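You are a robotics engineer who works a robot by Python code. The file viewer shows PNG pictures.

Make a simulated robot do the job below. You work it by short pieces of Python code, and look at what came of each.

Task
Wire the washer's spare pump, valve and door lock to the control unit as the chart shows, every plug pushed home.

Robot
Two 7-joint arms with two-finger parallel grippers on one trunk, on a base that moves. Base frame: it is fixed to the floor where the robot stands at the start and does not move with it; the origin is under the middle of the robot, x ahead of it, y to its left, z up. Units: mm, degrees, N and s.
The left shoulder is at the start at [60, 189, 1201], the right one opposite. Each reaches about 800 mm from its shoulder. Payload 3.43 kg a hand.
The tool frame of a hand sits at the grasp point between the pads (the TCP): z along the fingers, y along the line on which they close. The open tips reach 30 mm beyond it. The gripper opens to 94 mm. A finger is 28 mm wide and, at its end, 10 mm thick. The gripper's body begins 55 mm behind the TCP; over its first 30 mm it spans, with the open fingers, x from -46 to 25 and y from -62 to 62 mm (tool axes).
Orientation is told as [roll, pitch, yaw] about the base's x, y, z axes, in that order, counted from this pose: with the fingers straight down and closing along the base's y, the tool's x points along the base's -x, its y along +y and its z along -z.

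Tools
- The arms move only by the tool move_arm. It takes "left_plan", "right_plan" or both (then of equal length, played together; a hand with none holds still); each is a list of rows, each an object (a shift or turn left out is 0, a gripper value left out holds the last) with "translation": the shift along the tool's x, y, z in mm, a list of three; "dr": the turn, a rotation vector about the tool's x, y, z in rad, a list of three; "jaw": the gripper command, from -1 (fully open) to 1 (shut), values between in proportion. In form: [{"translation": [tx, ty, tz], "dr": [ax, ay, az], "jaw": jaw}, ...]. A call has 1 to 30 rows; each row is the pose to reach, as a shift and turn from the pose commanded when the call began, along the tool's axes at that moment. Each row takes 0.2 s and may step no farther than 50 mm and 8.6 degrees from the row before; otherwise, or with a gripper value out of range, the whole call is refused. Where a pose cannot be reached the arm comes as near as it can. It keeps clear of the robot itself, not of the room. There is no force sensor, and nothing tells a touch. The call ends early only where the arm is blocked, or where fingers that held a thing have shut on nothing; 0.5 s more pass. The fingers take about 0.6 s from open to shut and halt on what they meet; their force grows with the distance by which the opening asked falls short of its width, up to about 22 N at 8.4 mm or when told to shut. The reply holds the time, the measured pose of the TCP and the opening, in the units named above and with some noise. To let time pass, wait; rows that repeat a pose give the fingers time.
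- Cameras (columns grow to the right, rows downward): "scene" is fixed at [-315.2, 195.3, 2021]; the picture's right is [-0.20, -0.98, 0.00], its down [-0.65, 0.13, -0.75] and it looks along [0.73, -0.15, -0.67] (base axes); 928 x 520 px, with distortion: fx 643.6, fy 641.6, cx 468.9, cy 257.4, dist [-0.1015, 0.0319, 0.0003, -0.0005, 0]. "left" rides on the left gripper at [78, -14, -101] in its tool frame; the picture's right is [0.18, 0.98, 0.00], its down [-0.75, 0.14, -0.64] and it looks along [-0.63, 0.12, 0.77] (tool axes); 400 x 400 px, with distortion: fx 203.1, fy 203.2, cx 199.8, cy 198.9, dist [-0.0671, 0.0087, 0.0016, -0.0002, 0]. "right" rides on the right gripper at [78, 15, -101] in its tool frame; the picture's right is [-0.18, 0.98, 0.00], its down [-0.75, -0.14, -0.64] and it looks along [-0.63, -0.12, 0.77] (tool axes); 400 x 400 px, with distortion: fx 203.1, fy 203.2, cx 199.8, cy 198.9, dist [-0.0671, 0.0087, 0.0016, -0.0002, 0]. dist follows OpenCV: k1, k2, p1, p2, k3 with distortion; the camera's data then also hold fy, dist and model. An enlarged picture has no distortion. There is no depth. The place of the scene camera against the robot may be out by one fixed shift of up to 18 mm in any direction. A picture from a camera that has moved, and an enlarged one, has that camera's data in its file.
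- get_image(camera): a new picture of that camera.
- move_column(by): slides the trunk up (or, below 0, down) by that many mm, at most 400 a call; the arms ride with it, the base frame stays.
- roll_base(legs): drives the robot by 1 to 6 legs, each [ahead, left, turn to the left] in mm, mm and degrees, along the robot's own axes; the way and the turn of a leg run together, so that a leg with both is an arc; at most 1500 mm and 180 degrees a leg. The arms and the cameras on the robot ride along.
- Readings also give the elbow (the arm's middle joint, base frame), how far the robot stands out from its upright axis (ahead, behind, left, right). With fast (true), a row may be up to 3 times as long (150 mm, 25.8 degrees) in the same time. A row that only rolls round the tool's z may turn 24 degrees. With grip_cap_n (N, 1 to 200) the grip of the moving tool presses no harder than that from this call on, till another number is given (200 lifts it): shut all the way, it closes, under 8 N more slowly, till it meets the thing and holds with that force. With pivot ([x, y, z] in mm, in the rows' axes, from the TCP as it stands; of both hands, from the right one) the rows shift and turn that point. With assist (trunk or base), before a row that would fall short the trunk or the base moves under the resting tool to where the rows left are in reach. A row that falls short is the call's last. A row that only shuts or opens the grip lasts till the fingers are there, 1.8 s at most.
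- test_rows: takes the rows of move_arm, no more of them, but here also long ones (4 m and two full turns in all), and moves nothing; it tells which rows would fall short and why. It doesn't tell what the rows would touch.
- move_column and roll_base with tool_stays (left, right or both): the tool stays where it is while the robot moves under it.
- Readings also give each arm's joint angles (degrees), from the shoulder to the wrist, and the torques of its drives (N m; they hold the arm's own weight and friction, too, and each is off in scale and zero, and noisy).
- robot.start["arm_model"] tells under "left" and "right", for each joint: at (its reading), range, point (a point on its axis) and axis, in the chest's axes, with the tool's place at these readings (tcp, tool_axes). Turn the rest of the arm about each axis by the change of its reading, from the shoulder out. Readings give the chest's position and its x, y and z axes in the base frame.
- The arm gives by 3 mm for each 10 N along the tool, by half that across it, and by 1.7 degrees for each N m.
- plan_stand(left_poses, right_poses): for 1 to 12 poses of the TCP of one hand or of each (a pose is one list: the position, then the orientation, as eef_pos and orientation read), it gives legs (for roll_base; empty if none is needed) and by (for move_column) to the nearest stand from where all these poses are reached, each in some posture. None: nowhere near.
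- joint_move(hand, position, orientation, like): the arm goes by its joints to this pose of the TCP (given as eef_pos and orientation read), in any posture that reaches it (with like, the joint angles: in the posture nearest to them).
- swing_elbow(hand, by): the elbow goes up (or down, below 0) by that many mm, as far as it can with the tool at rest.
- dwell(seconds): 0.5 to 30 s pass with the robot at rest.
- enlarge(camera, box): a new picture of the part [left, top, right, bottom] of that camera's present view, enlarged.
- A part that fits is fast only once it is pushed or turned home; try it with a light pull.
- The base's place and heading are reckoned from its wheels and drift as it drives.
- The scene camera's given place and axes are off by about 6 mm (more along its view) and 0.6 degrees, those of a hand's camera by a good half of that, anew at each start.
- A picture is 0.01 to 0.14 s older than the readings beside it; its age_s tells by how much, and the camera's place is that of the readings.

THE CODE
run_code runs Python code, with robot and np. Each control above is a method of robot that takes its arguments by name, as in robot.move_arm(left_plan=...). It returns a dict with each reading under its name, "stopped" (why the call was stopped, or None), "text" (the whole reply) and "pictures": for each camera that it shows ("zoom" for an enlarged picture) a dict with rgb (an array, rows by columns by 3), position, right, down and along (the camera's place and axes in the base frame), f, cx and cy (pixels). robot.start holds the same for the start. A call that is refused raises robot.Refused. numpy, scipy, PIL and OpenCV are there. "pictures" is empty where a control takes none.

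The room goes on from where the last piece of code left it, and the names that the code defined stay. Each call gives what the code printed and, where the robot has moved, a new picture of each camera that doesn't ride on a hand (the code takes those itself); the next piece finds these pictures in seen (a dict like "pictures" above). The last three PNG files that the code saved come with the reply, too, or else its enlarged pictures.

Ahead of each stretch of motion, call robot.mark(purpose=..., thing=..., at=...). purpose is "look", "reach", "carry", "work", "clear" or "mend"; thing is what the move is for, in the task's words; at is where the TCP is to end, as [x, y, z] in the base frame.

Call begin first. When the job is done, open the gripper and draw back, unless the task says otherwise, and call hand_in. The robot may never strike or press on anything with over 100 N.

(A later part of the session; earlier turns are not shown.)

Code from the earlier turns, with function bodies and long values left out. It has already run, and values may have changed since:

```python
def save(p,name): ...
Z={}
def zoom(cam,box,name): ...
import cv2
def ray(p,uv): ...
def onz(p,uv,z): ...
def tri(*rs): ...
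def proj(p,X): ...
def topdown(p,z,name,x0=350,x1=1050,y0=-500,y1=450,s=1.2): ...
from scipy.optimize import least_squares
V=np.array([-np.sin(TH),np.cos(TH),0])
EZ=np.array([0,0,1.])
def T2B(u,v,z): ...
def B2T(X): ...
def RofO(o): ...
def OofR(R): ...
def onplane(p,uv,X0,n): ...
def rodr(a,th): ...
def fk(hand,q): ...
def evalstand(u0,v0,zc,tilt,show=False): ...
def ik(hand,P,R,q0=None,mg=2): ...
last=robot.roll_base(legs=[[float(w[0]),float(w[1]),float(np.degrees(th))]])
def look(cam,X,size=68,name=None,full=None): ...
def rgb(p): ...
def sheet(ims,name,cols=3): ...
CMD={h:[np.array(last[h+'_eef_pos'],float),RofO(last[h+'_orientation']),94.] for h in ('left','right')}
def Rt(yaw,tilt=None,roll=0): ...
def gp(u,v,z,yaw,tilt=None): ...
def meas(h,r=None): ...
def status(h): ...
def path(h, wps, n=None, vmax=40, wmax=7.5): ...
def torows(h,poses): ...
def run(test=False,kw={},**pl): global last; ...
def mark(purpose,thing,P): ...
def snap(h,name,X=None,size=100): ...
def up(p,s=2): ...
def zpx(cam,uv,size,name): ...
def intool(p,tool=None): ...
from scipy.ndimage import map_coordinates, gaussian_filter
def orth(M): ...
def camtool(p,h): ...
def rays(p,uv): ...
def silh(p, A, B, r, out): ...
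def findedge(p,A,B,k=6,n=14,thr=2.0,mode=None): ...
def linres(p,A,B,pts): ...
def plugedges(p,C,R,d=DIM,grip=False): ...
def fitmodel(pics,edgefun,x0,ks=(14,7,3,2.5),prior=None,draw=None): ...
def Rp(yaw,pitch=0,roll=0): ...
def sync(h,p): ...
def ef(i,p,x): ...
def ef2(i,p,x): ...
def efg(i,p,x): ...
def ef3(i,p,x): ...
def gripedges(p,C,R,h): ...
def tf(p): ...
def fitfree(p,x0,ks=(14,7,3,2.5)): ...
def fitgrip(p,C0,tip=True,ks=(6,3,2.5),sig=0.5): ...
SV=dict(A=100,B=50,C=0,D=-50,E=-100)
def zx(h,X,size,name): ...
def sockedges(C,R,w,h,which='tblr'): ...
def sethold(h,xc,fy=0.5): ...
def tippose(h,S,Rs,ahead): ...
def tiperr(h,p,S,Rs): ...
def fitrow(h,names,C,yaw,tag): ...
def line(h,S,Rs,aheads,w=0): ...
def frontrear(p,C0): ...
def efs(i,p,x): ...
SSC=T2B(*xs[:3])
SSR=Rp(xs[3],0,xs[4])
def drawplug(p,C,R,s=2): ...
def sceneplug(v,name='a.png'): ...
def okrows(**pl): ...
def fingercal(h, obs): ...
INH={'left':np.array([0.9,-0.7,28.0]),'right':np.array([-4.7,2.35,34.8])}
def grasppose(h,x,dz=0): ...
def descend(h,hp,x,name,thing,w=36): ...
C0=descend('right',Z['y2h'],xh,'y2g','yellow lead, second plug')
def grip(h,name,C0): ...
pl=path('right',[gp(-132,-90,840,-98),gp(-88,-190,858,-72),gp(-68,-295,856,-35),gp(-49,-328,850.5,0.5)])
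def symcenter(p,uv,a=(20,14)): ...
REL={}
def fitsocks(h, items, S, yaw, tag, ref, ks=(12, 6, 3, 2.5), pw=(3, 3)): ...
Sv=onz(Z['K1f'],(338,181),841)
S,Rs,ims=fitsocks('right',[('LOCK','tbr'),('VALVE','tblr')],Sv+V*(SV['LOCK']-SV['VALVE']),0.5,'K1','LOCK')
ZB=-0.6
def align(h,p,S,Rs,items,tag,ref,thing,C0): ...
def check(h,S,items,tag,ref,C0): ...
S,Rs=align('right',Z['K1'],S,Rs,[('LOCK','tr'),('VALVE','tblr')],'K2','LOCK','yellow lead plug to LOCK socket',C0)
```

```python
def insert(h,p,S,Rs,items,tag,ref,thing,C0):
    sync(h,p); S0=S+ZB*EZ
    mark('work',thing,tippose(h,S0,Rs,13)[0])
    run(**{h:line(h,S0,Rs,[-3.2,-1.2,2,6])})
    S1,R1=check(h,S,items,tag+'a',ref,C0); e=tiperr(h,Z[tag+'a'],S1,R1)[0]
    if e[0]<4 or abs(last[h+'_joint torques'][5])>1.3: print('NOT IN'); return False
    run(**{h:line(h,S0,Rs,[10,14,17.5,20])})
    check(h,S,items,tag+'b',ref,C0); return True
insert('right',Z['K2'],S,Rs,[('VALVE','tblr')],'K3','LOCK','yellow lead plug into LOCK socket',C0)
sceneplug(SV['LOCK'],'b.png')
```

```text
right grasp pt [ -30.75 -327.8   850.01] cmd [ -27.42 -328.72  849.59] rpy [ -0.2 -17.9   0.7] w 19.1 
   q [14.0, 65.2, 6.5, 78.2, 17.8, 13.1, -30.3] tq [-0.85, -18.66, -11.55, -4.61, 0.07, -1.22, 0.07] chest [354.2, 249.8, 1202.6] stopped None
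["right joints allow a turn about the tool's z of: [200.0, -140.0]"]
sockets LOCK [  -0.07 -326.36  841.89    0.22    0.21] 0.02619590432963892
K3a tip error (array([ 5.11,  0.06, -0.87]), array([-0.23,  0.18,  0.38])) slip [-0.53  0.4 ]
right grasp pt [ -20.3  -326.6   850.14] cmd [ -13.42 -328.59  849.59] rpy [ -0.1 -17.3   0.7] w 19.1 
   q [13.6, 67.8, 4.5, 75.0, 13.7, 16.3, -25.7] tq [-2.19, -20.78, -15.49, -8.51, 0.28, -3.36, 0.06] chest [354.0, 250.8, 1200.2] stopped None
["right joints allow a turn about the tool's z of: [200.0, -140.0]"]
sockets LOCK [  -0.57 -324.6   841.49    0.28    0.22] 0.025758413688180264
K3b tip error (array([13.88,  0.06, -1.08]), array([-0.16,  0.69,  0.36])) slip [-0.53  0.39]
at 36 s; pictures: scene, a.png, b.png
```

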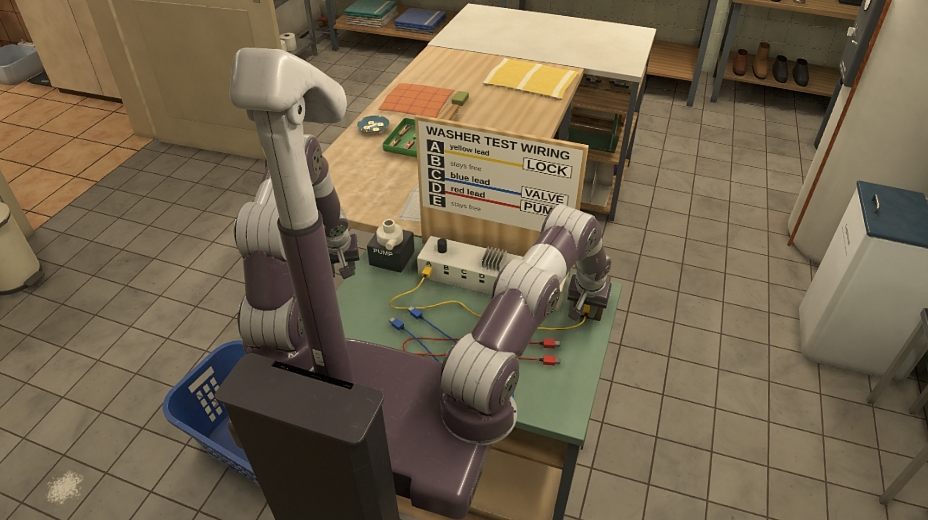

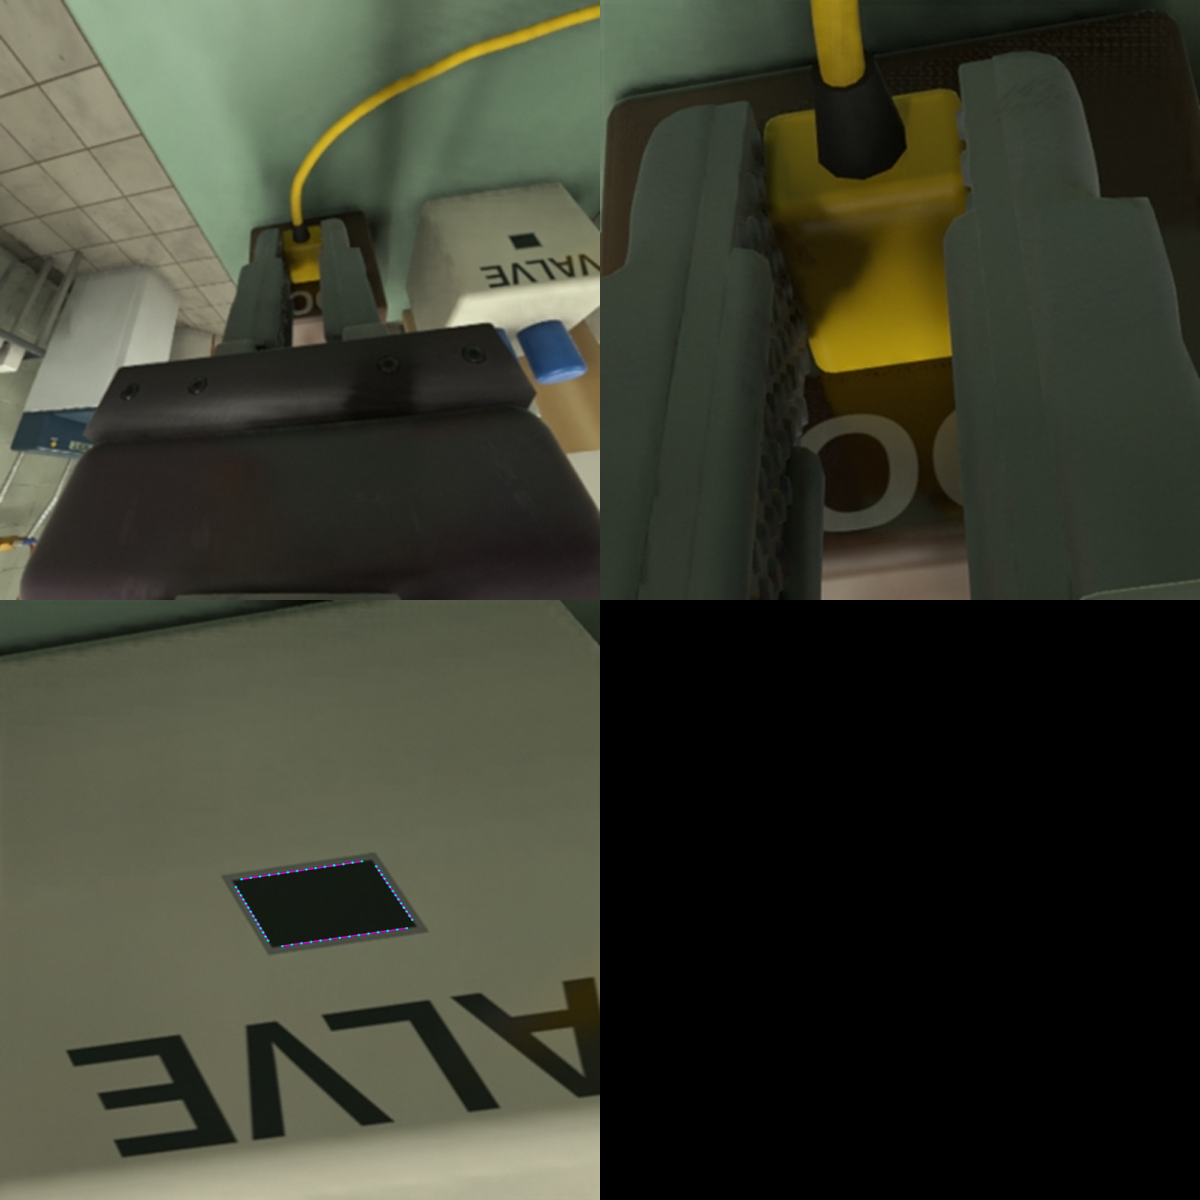

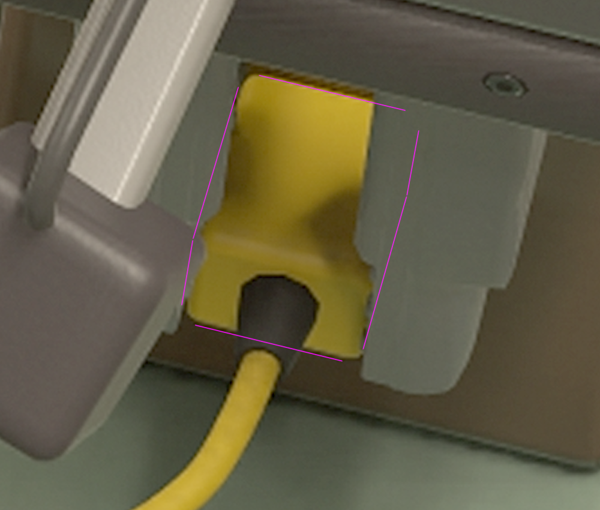

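```python
def pull(h,S,Rs,items,tag,ref,thing,C0,to=8.8):
    S0=S+ZB*EZ
    mark('work',thing+', light pull',tippose(h,S0,Rs,13)[0])
    run(**{h:line(h,S0,Rs,[14.5,10.5,to])})
    S1,R1=check(h,S,items,tag,ref,C0); e=tiperr(h,Z[tag],S1,R1)[0]
    return e[0]>12.5
def release(h,thing,to,w=38):
    mark('clear',thing,to); run(**{h:[(CMD[h][0],CMD[h][1],w)]})
held=pull('right',S,Rs,[('VALVE','tblr')],'K4','LOCK','yellow lead plug in LOCK socket',C0); print(held)
if held and last['right_joint torques'][5]>0.3:
    release('right','yellow lead plug in LOCK socket',gp(-42,-326,885,-2)[0])
    pl=path('right',[gp(-42,-326,885,-2),gp(-105,-285,885,-45),gp(-124,-259,852,-74.5)])
    if okrows(right=pl):
        mark('reach','red lead plug',gp(-124,-259,812,-74.5)[0]); run(right=pl)
        f,p=snap('right','r1h',T2B(-122,-264,804),80)
        sheet([up(f),up(p)],'a.png',2)
        sceneplug(SV['LOCK'],'b.png')
```

```text
right grasp pt [ -20.41 -326.55  849.76] cmd [ -24.62 -328.7   849.59] rpy [ -0.2 -18.3   0.9] w 19.1 
   q [13.8, 65.9, 6.0, 77.1, 16.9, 13.5, -29.0] tq [-0.46, -17.61, -9.17, -1.65, -0.15, 0.61, 0.06] chest [358.1, 248.2, 1201.2] stopped None
["right joints allow a turn about the tool's z of: [200.0, -140.0]"]
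sockets LOCK [   0.06 -325.06  841.56    0.35    0.15] 0.011606656879223395
K4 tip error (array([13.56, -0.1 , -0.8 ]), array([-0.31, -0.33,  0.28])) slip [-0.53  0.38]
True
right grasp pt [ -25.67 -327.68  850.16] cmd [ -24.62 -328.7   849.59] rpy [ -0.2 -18.3   0.8] w 38.0 
   q [13.8, 65.5, 6.3, 77.5, 17.2, 13.2, -29.4] tq [-0.43, -17.84, -9.91, -2.88, 0.13, -0.54, 0.0] chest [355.5, 249.1, 1200.6] stopped None
["right joints allow a turn about the tool's z of: [200.0, -140.0]"]
15 rows: every row is in reach
right grasp pt [-124.4  -257.35  852.95] cmd [-124. -259.  852.] rpy [ -0.2 -18.2 -74.5] w 38.0 
   q [-3.6, 42.3, 42.2, 69.5, -40.3, 28.6, 115.4] tq [-0.52, -14.59, -9.46, -2.54, -0.11, 0.05, 0.0] chest [354.8, 249.6, 1201.5] stopped None
["right joints allow a turn about the tool's z of: [60.0, -300.0]"]
at 40 s; pictures: scene, a.png, b.png
```

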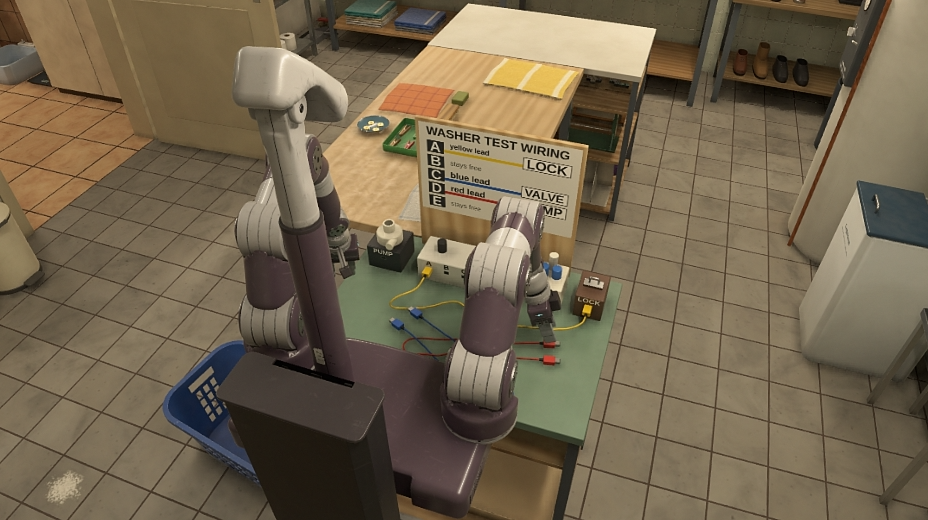

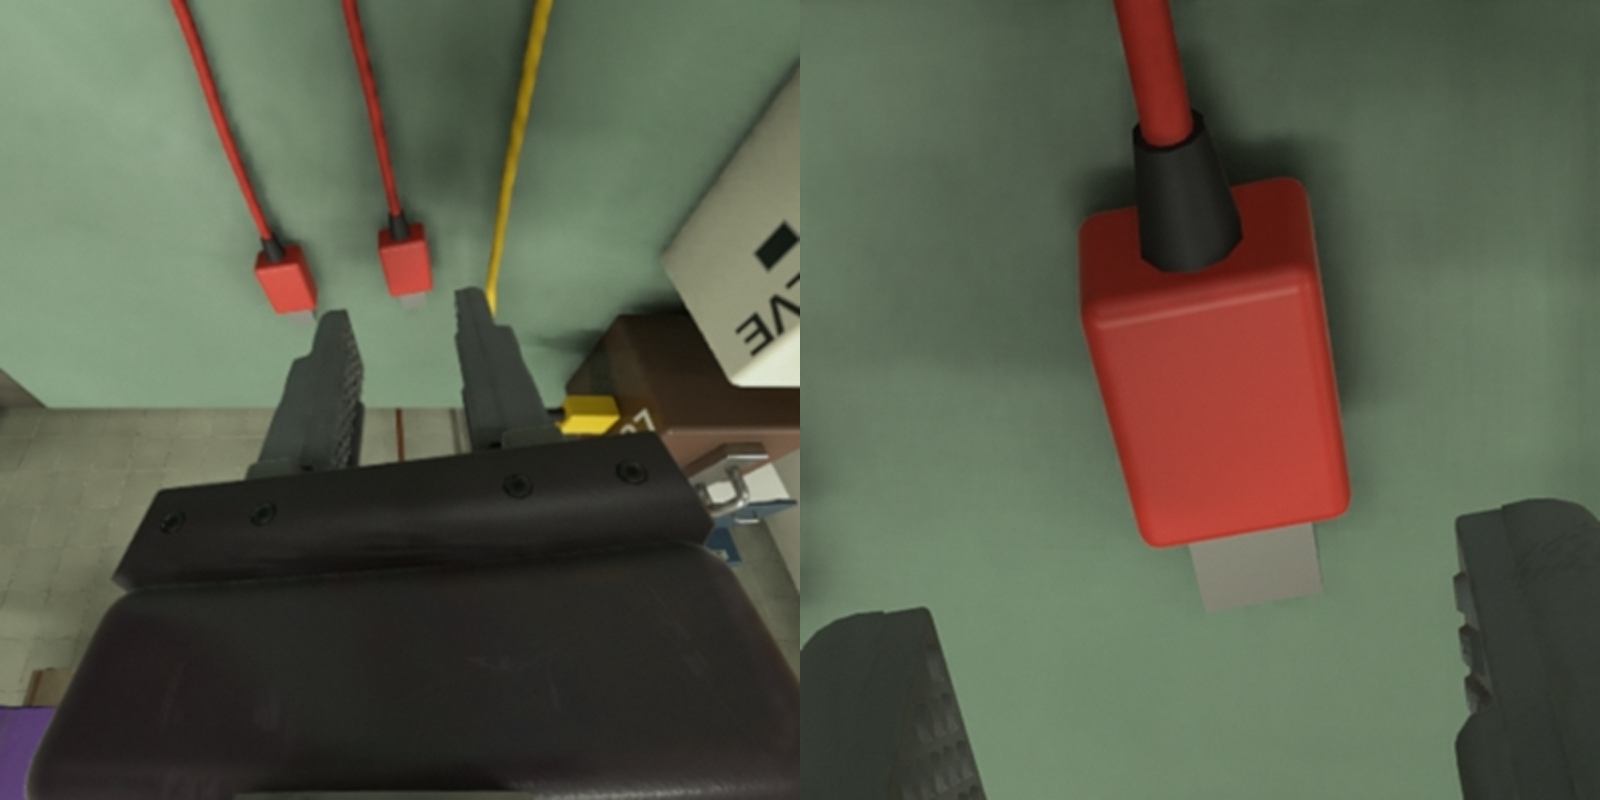

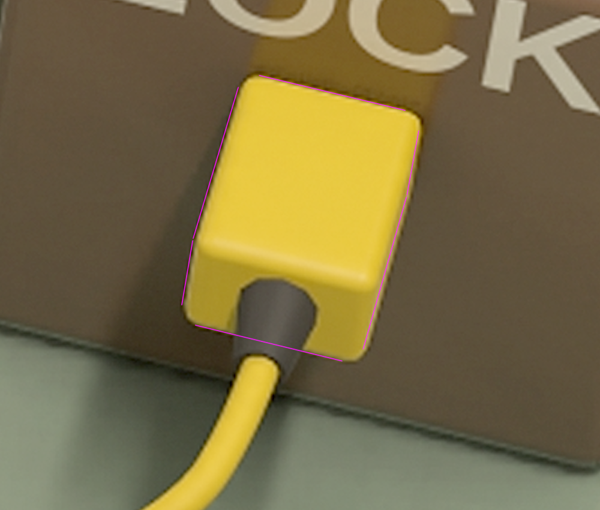

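```python
c=B2T(onz(Z['r1h'],(210,208),811)); print(c)
xh,e,ims=fitfree(Z['r1h'],[c[0],c[1],804,-74.5]); print(xh,e)
if e<0.35 and abs(xh[2]-803.5)<2.5:
    C0=descend('right',Z['r1h'],xh,'r1g','red lead plug',w=34)
```

```text
[-120.78 -258.91  811.  ]
[-120.03 -261.61  801.84  -74.38] 0.12974257912434578
5 rows: every row is in reach
right grasp pt [-122.02 -254.11  812.17] cmd [-124.47 -254.43  811.61] rpy [  0.4 -17.5 -74.6] w 35.2 
   q [-3.8, 49.0, 43.3, 63.8, -42.4, 26.3, 118.3] tq [-0.48, -14.78, -8.83, -2.76, -0.18, -0.04, 0.08] chest [354.8, 249.7, 1201.5] stopped None
["right joints allow a turn about the tool's z of: [60.0, -300.0]"]
plug [-118.77 -262.18  803.2   -74.33] 0.199241811374232 in hand [-4.96  1.4  35.41] want [-4.7   2.35 34.8 ] [-0.38 -0.14  0.06]
at 42 s; pictures: scene, a.png
```

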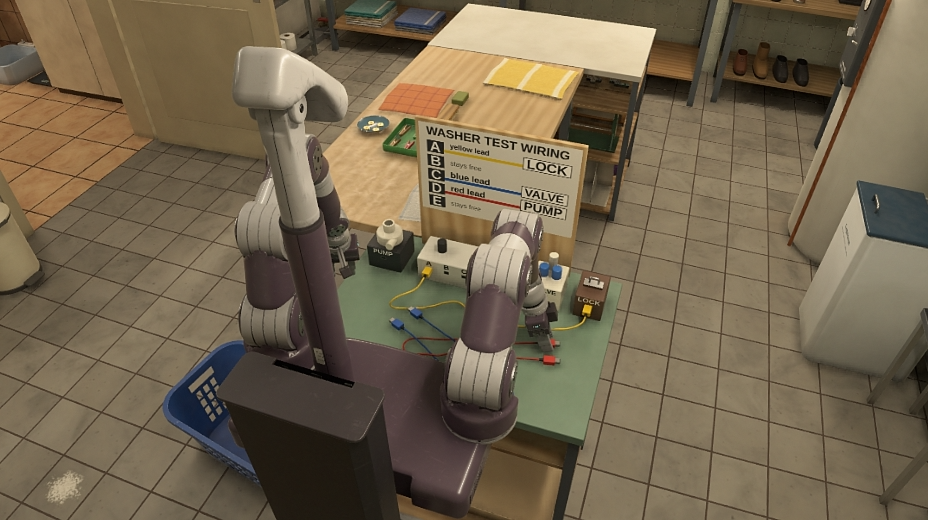

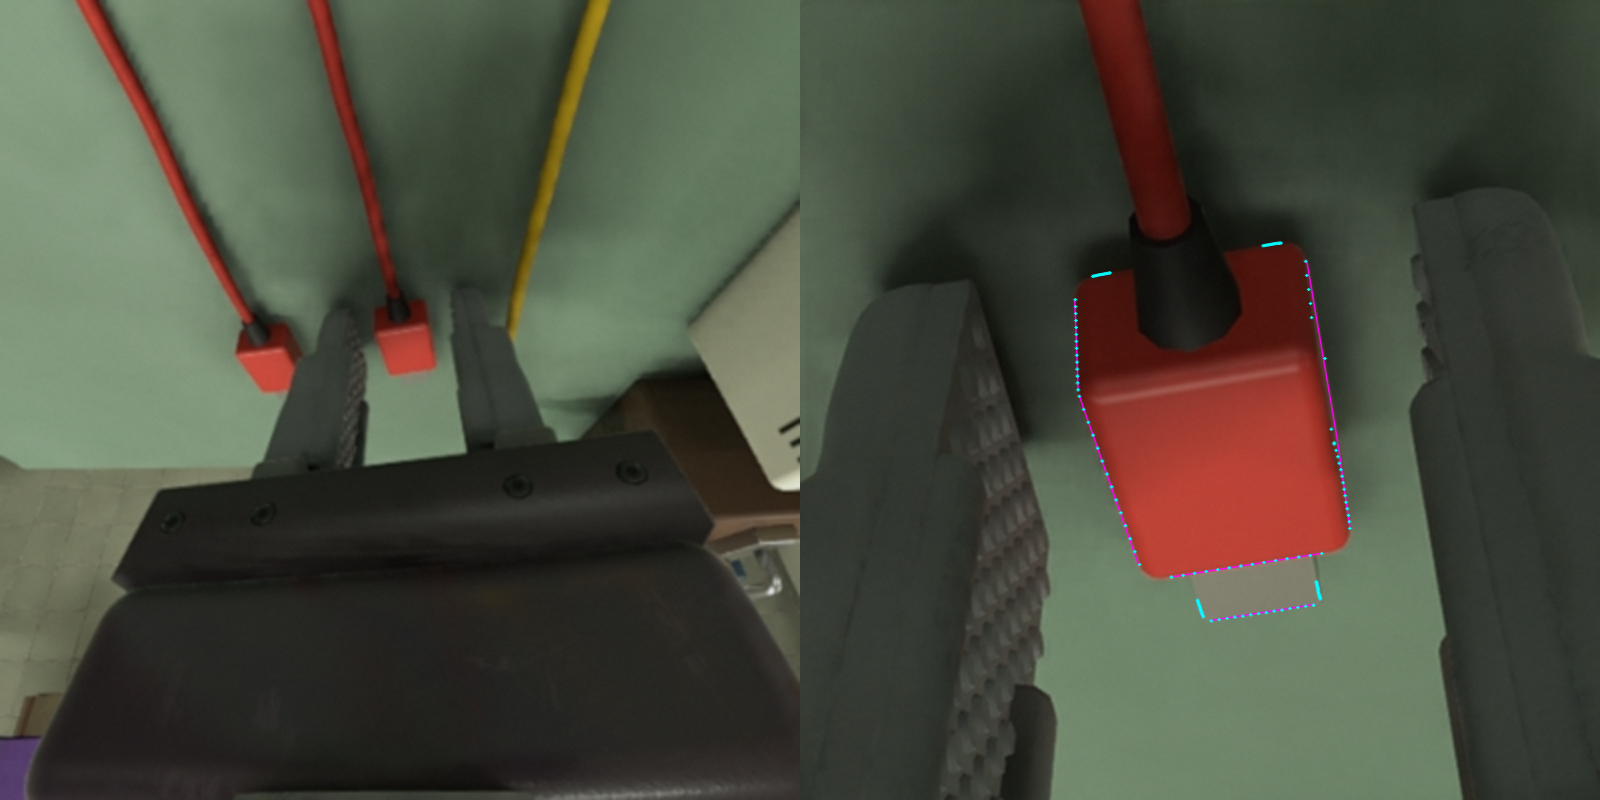

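```python
C0[1]=2.05
xc=grip('right','r1c',C0)
pl=path('right',[gp(-120,-248,842,-68),gp(-98,-150,868,-28),gp(-68,-52,853,-2),gp(-55,-43,850.3,0.5),gp(-44,-43,850.3,0.5)])
if 17.5<last['right_width']<20.5 and okrows(right=pl):
    mark('carry','red lead plug to socket D',pl[-1][0]); run(right=pl)
    f,p=snap('right','D1',CMD['right'][0]+CMD['right'][1]@(INH['right']-[6,0,3]),80)
    xc,e,ims=fitgrip(p,C0,sig=0.1); print(xc,e,frontrear(p,C0))
    sheet([up(f),ims[0]],'a.png',2)
    save(robot.enlarge(camera='scene',box=[345,245,625,400])['pictures']['zoom'],'b.png')
```

```text
right grasp pt [-122.19 -254.22  812.38] cmd [-124.47 -254.43  811.61] rpy [  0.2 -17.6 -74.7] w 18.9 
   q [-3.8, 49.1, 43.2, 63.8, -42.2, 26.4, 118.2] tq [-0.5, -14.89, -9.05, -2.42, -0.1, -0.01, 0.04] chest [354.8, 249.7, 1201.5] stopped None
["right joints allow a turn about the tool's z of: [60.0, -300.0]"]
grip [-5.13  2.2  34.88  0.18 -1.07  0.38] 0.06193675700675209 [-0.57  0.33]
14 rows: every row is in reach
right grasp pt [-41.97 -42.65 851.73] cmd [-44.  -43.  850.3] rpy [  0.4 -18.    0.1] w 19.1 
   q [-20.6, 62.6, 13.9, 70.1, -21.2, 17.4, 41.1] tq [-0.66, -17.4, -10.19, -3.59, -0.1, -0.43, 0.06] chest [355.2, 249.9, 1201.5] stopped None
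["right joints allow a turn about the tool's z of: [130.0, -210.0]"]
[-5.32  2.03 35.14 -0.43 -1.14 -0.84] 0.12415485550773141 [-0.61  0.34]
at 46 s; pictures: scene, a.png, b.png
```

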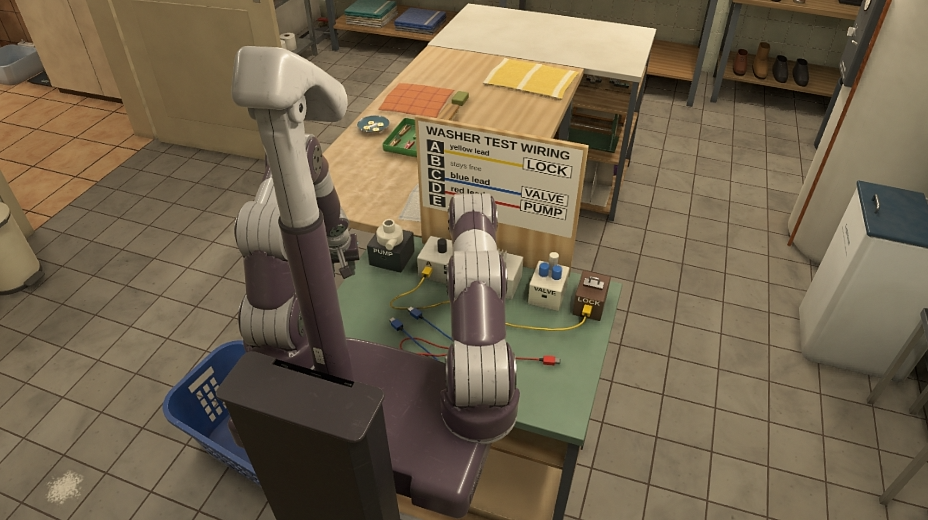

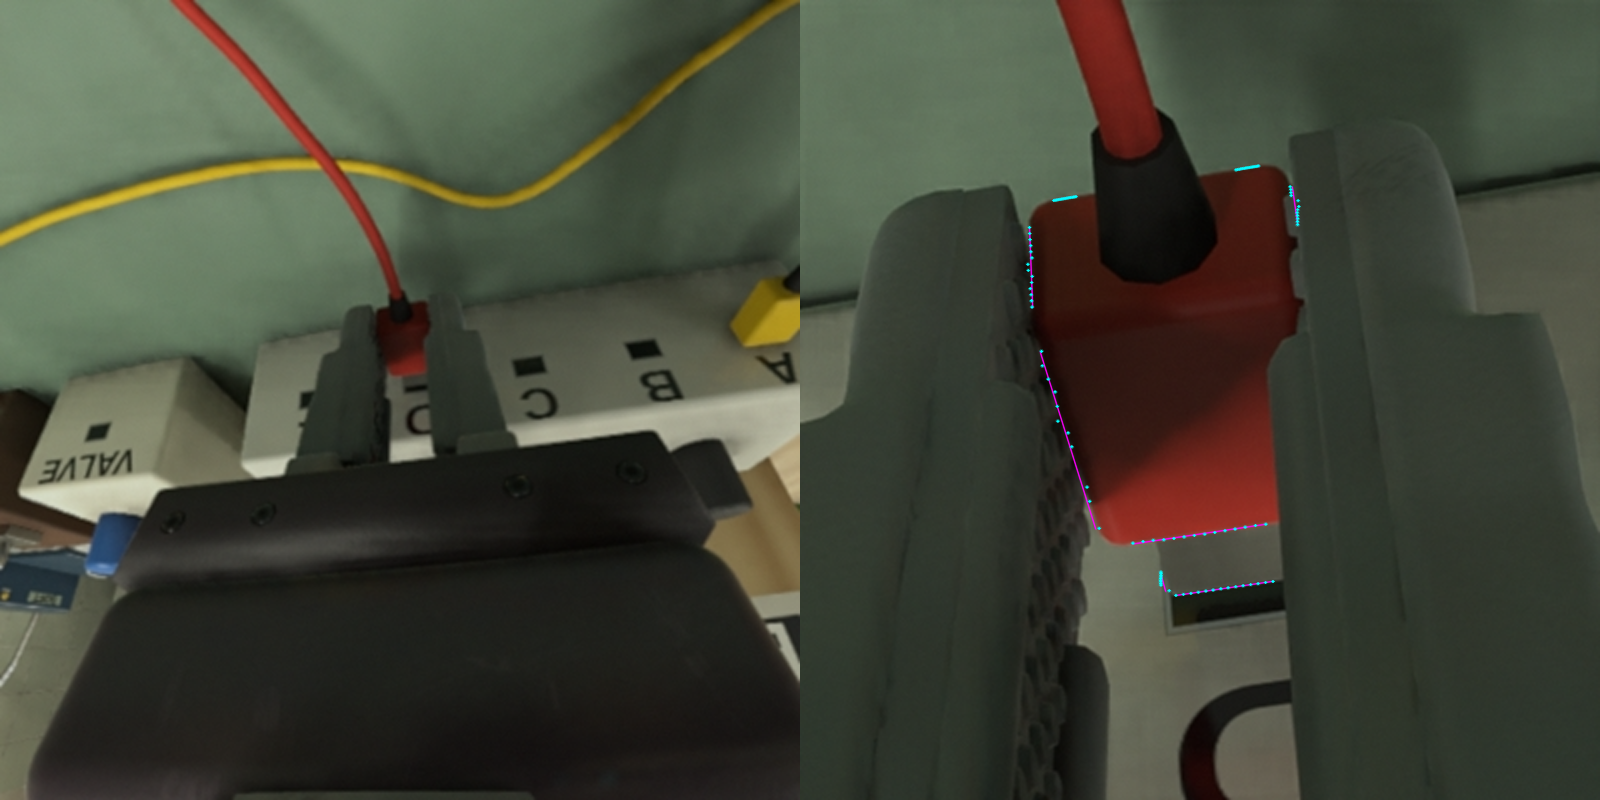

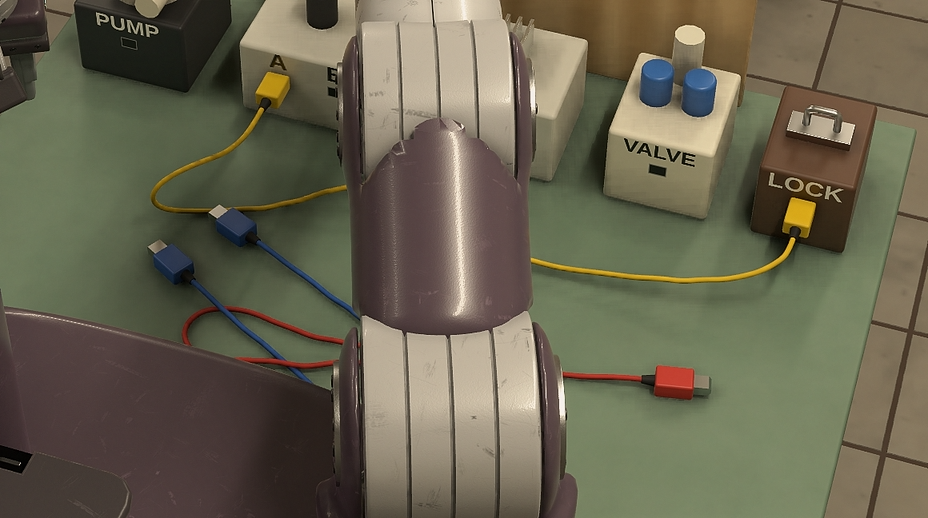

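```python
sethold('right',np.array([-5.2,2.1,34.95,0,-1.0,-0.1]))
itD=[('C','tblr'),('B','tblr'),('VALVE','tblr')]
Sg=onz(Z['D1f'],(264,182.5),841.5)-50*V
S,Rs=check('right',Sg,itD,'D2','D',C0)
```

```text
sockets D [ -1.6  -40.88 841.49   0.48   0.31] 0.07129911548628404
D2 tip error (array([-5.55,  0.36,  1.46]), array([ 0.08, -1.07, -0.2 ])) slip [-0.61  0.34]
at 46 s; pictures: a.png
```

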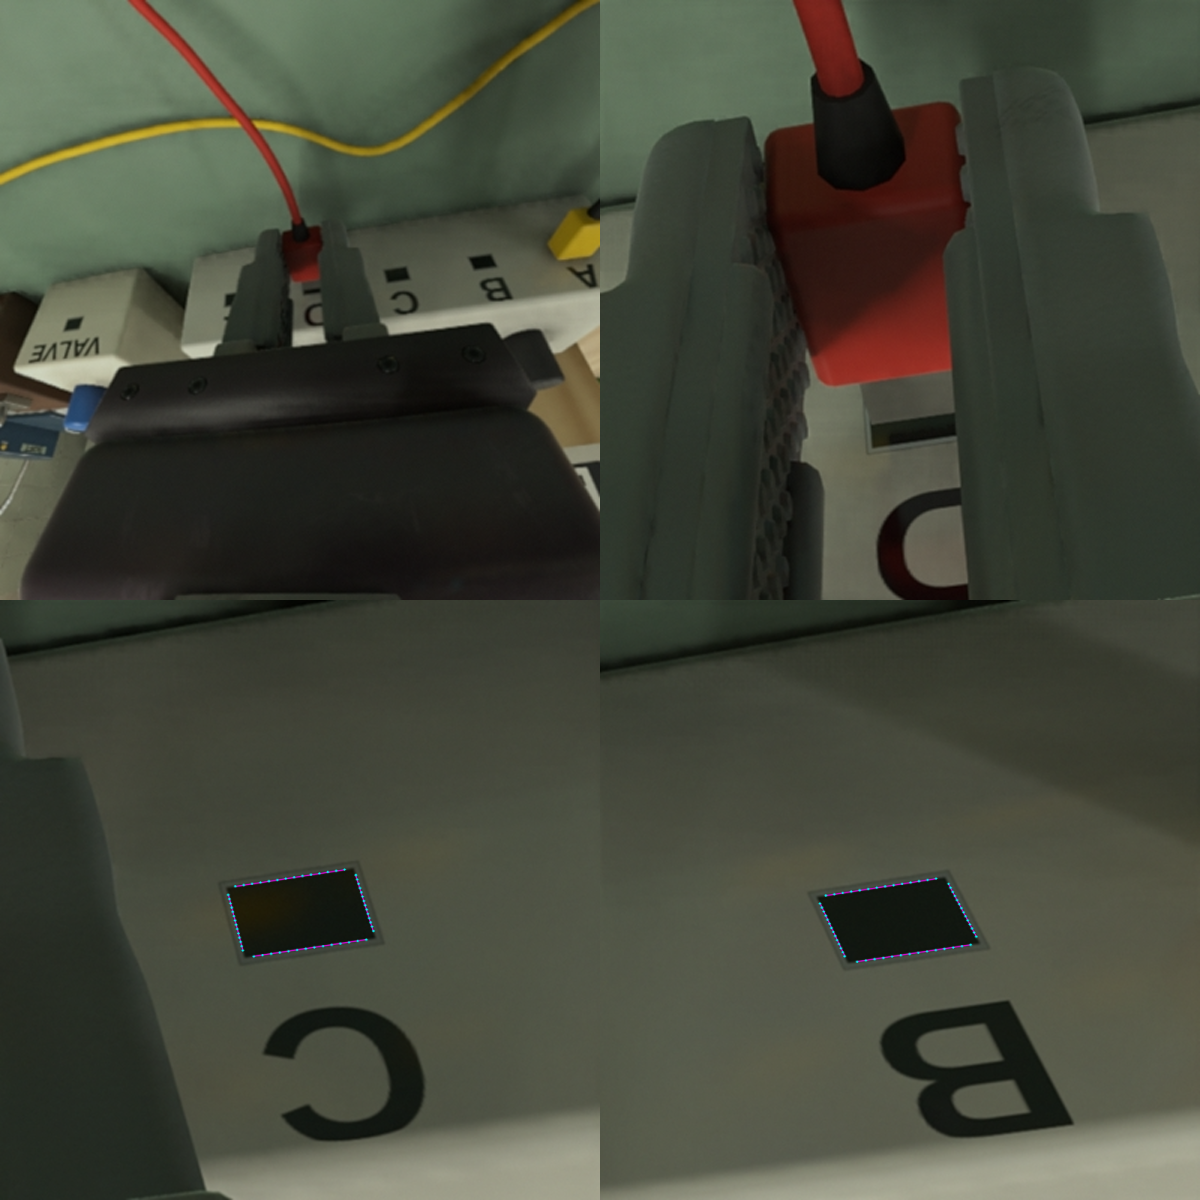

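```python
ZB=-0.75
def insert(h,p,S,Rs,items,tag,ref,thing,C0):
    sync(h,p); S0=S+ZB*EZ; a0=tiperr(h,p,S,Rs)[0][0]
    mark('work',thing,tippose(h,S0,Rs,13)[0])
    run(**{h:line(h,S0,Rs,[min(-3.5,a0+1.2),-2.7,-0.8,2,6])})
    S1,R1=check(h,S,items,tag+'a',ref,C0); e=tiperr(h,Z[tag+'a'],S1,R1)[0]
    if e[0]<3.3 or abs(last[h+'_joint torques'][5])>1.7: print('NOT IN'); return False
    run(**{h:line(h,S0,Rs,[10,14,17.5,20])})
    check(h,S,items,tag+'b',ref,C0); return True
insert('right',Z['D2'],S,Rs,itD,'D3','D','red lead plug into socket D',C0)
```

```text
right grasp pt [-32.77 -42.27 849.27] cmd [-30.05 -43.26 850.64] rpy [  0.  -16.7   0.7] w 19.1 
   q [-20.1, 65.8, 11.2, 66.8, -16.5, 21.2, 35.2] tq [-0.34, -19.95, -13.25, -5.72, -0.18, -1.44, 0.0] chest [354.9, 250.1, 1201.5] stopped None
["right joints allow a turn about the tool's z of: [140.0, -210.0]"]
sockets D [ -2.39 -40.52 840.7    0.45   0.2 ] 0.07385939584950603
D3a tip error (array([ 4.07,  0.03, -0.55]), array([-0.3 ,  0.22,  0.24])) slip [-0.58  0.34]
right grasp pt [-24.3  -42.6  850.12] cmd [-16.05 -43.14 850.64] rpy [ -0.1 -16.3   0.6] w 19.1 
   q [-19.6, 68.8, 9.1, 63.1, -13.7, 24.3, 31.9] tq [2.38, -22.42, -15.89, -8.83, -0.68, -3.64, 0.04] chest [354.5, 251.2, 1200.2] stopped None
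["right joints allow a turn about the tool's z of: [140.0, -200.0]"]
sockets D [ -2.5  -39.63 842.44   0.5    0.22] 0.05835289455158987
D3b tip error (array([13.25, -0.08, -0.74]), array([-0.37,  0.61,  0.14])) slip [-0.63  0.33]
at 48 s; pictures: scene, a.png
```

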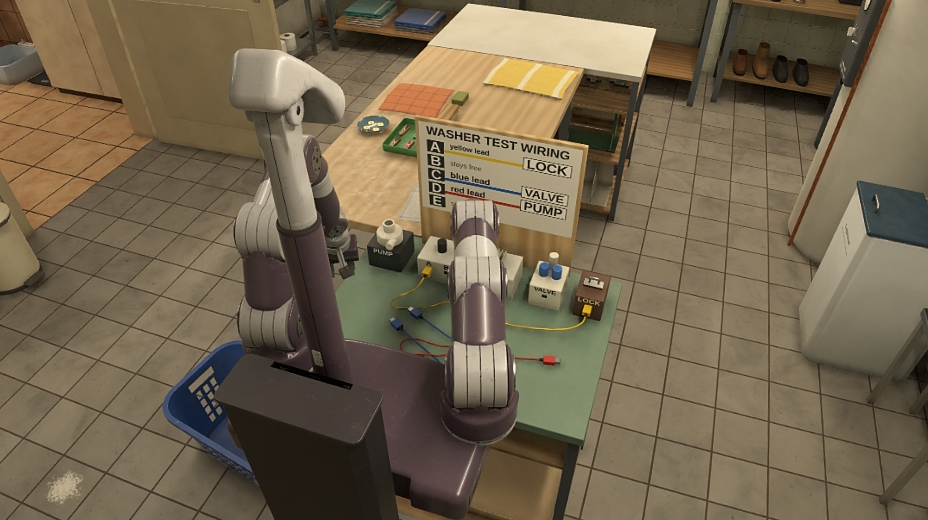

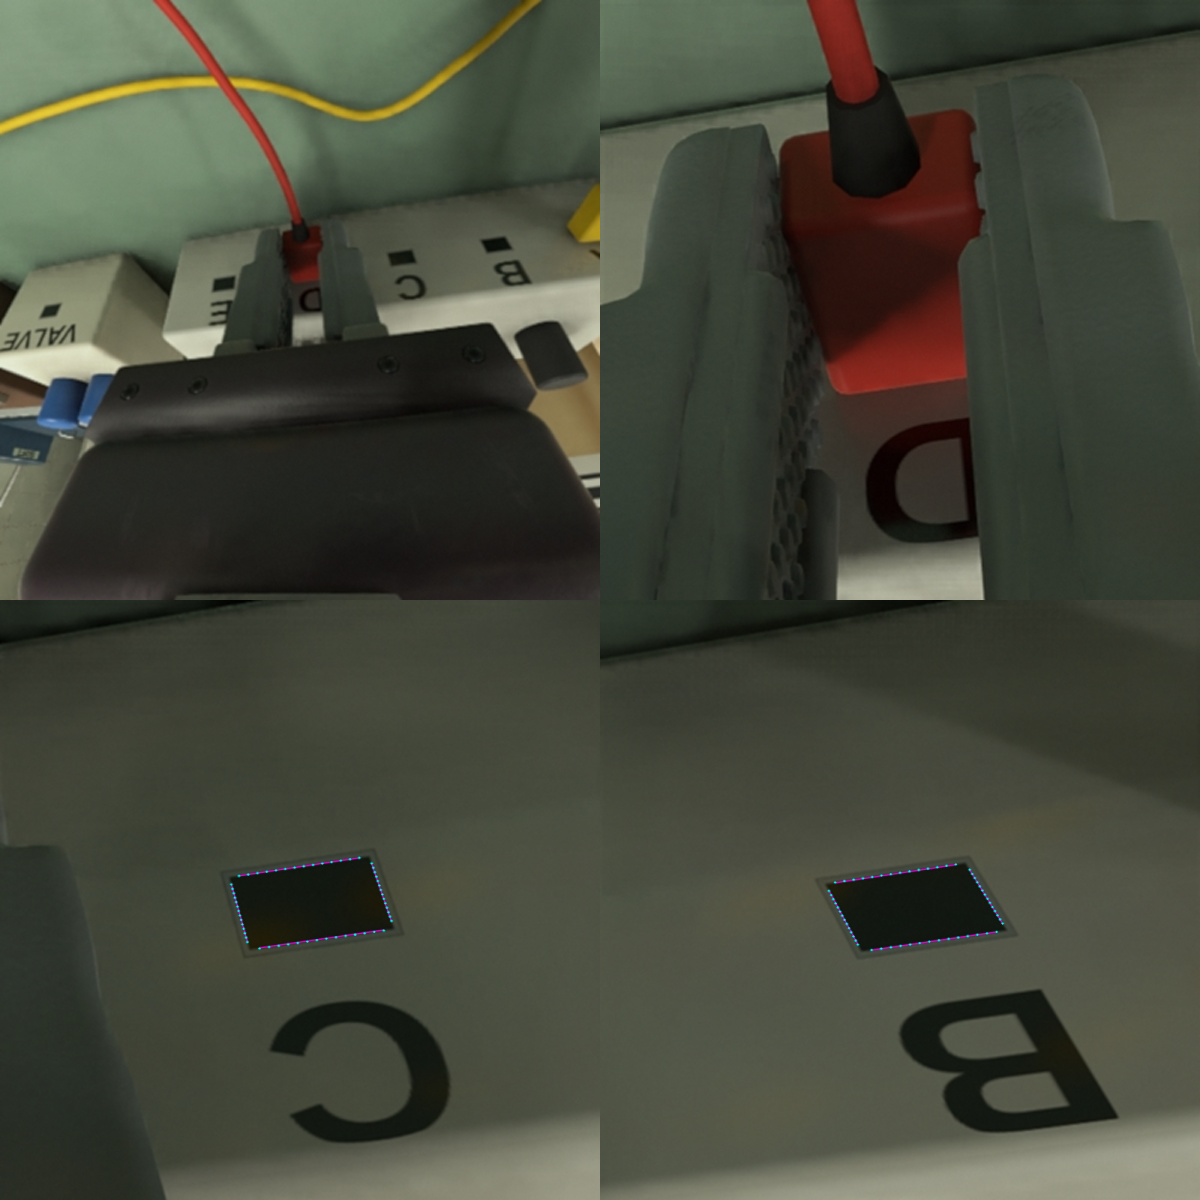

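```python
held=pull('right',S,Rs,itD,'D4','D','red lead plug in socket D',C0); print(held)
zoom('scene',[375,292,445,340],'blue3')
f,p=snap('left','Lw',T2B(-140,110,807),100)
sheet([up(f),up(p)],'b.png',2)
```

```text
right grasp pt [-23.83 -42.39 850.04] cmd [-27.25 -43.24 850.64] rpy [  0.3 -17.3   0.5] w 19.1 
   q [-19.8, 66.7, 10.7, 65.4, -16.3, 21.4, 34.9] tq [-2.06, -18.25, -9.79, -2.44, 0.22, 0.36, -0.01] chest [357.6, 248.9, 1201.2] stopped None
["right joints allow a turn about the tool's z of: [140.0, -200.0]"]
sockets D [ -1.61 -40.73 841.41   0.54   0.26] 0.08601906232347017
D4 tip error (array([13.31, -0.04, -0.58]), array([-0.16, -0.49, -0.04])) slip [-0.63  0.34]
True
blue3 (518, 928, 3) 6891.8 1096.5 -371.7
at 49 s; pictures: scene, a.png, blue3.png, b.png
```

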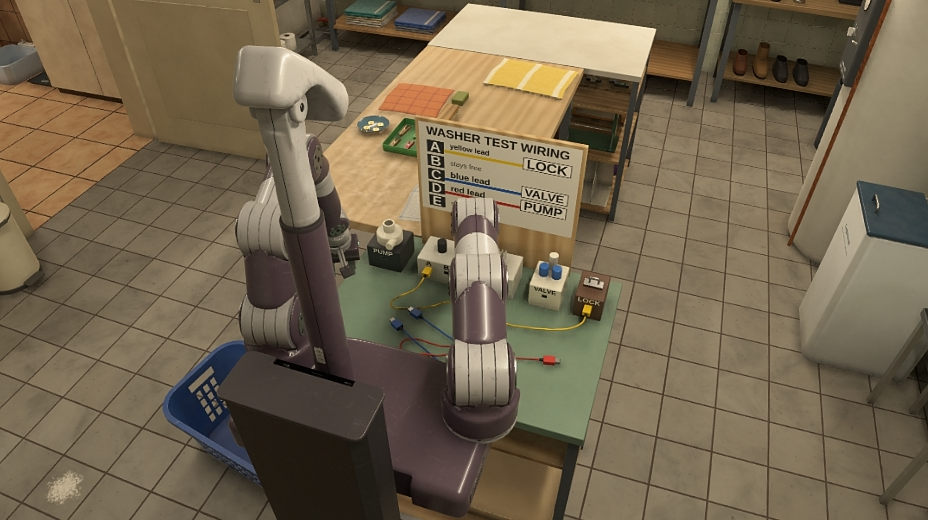

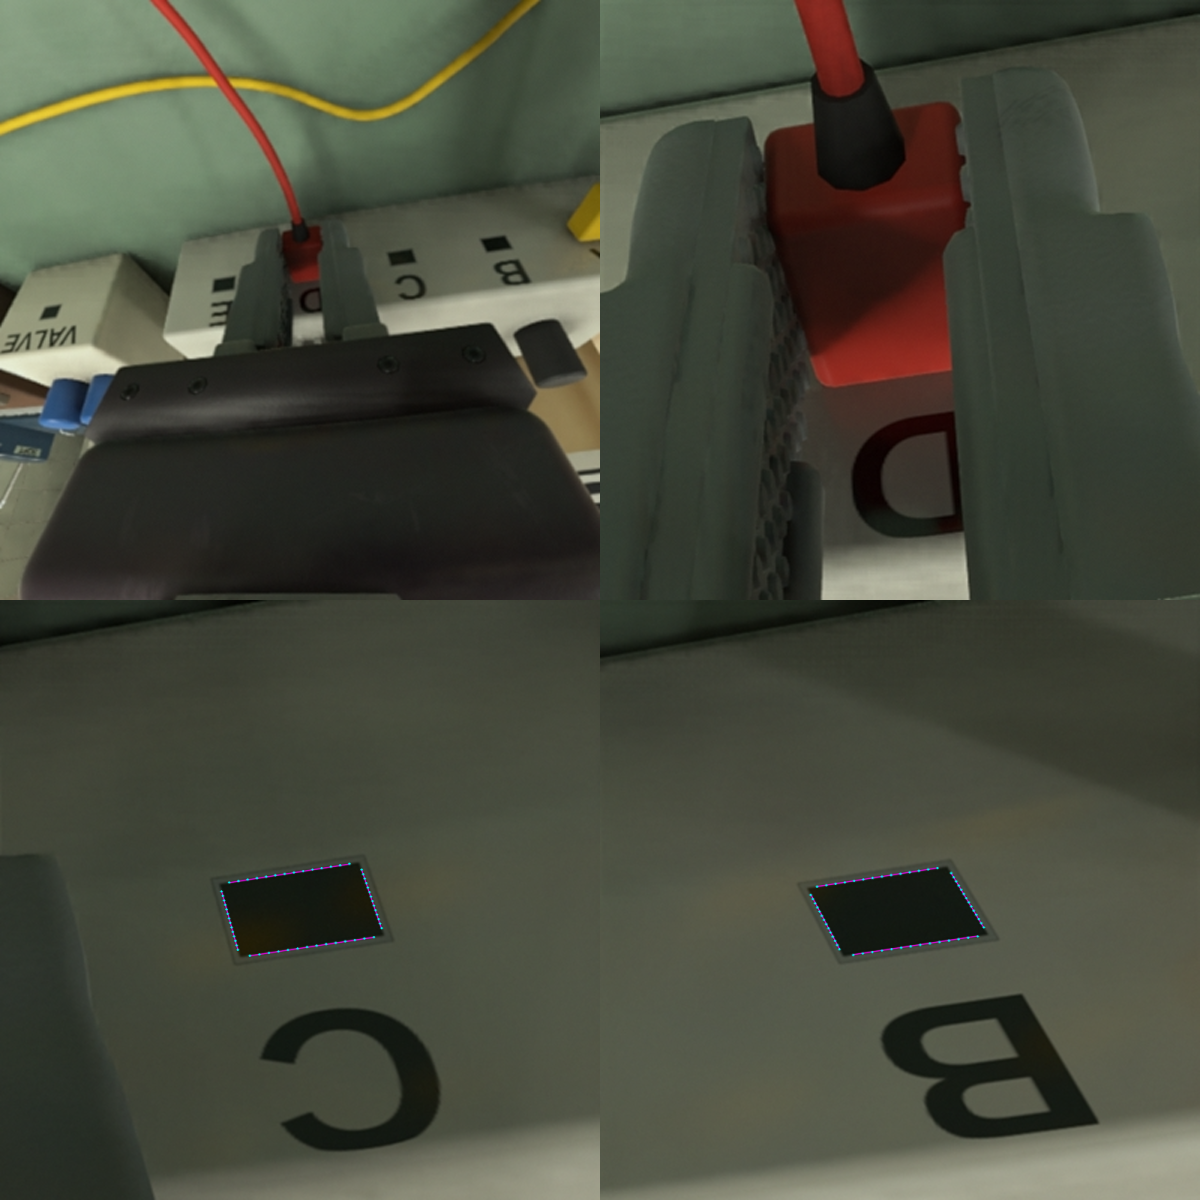

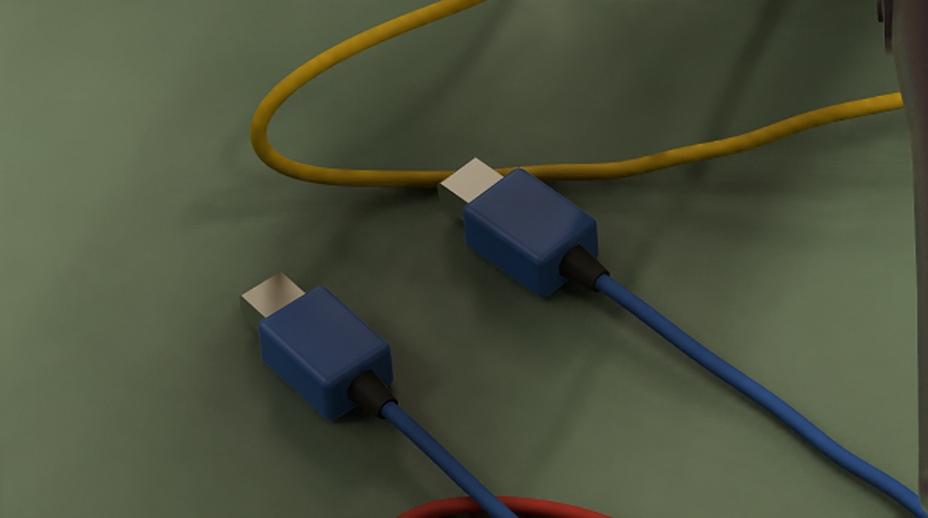

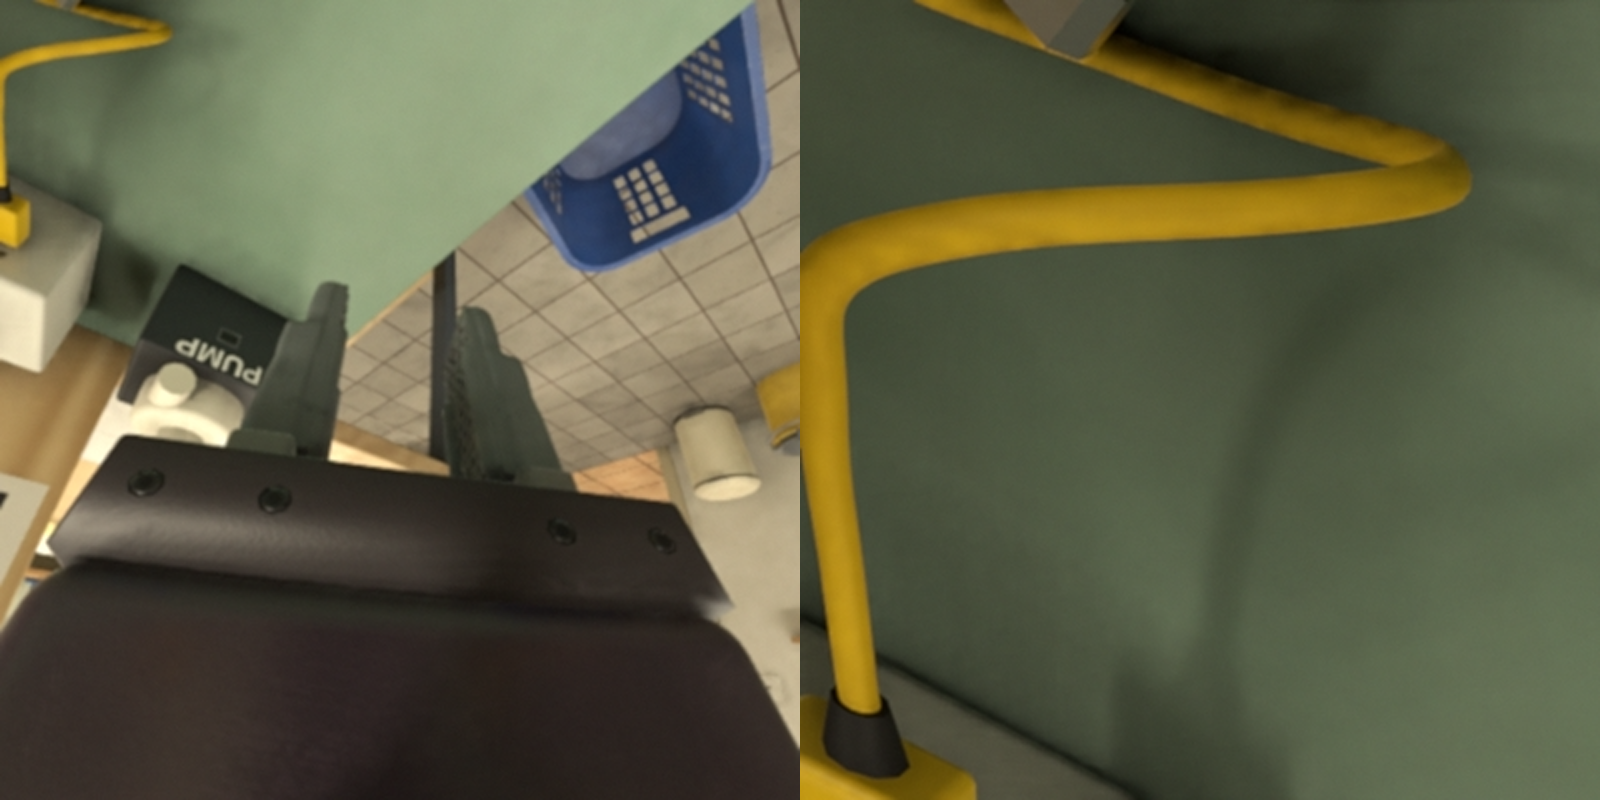

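```python
def scene2T(X):
    r=SSR.T@(X-SSC); return B2T(T2B(-7,7.5,844.5)+Rp(0.55)@r)
p=Z['blue3']; BP={}
for n,top,tipc,back in [('b1',(530,213),(458,171),(605,282)),('b2',(326,335),(262,284),(391,410))]:
    c=scene2T(onz(p,top,813.4)); t=scene2T(onz(p,tipc,810.4)); b=scene2T(onz(p,back,806.4)); yaw=np.degrees(np.arctan2(*(t-b)[1::-1])); print(n,c,t,b,yaw); BP[n]=(c[0],c[1],yaw)
u_,v_,yw=BP['b1']
hov=gp(u_-2*np.cos(np.radians(yw)),v_-2*np.sin(np.radians(yw)),852,yw)
release('right','red lead plug in socket D',gp(-45,-40,886,3)[0],36)
pl=path('right',[gp(-45,-40,886,3),gp(-115,50,888,45),hov])
if okrows(right=pl):
    mark('reach','blue lead plug',gp(u_,v_,812,yw)[0]); run(right=pl)
    f,p=snap('right','b1h',T2B(u_,v_+4,804),80)
    sheet([up(f),up(p)],'a.png',2)
    save(robot.enlarge(camera='scene',box=[345,245,625,420])['pictures']['zoom'],'b.png')
```

```text
b1 [-141.12   89.78  813.55] [-131.61  113.05  810.56] [-149.93   66.88  806.54] 68.36190803264145
b2 [-193.86  119.43  813.57] [-181.63  142.01  810.58] [-204.7    98.3   806.56] 62.17499408737428
right grasp pt [-26.98 -43.   851.24] cmd [-27.25 -43.24 850.64] rpy [  0.2 -17.3   0.5] w 35.9 
   q [-19.9, 66.3, 11.0, 65.9, -16.5, 21.2, 35.3] tq [-0.55, -18.38, -10.35, -3.35, -0.04, -0.5, 0.03] chest [355.2, 249.8, 1199.3] stopped None
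["right joints allow a turn about the tool's z of: [140.0, -200.0]"]
14 rows: every row is in reach
right grasp pt [-142.41   89.14  849.81] cmd [-141.86   87.92  852.  ] rpy [  0.  -17.9  68.3] w 35.9 
   q [-31.0, 58.3, 19.1, 72.6, 34.9, 18.4, -68.3] tq [-0.1, -16.34, -10.21, -3.26, 0.03, -0.2, -0.01] chest [356.0, 249.3, 1201.9] stopped None
["right joints allow a turn about the tool's z of: [240.0, -110.0]"]
at 54 s; pictures: scene, a.png, b.png
```

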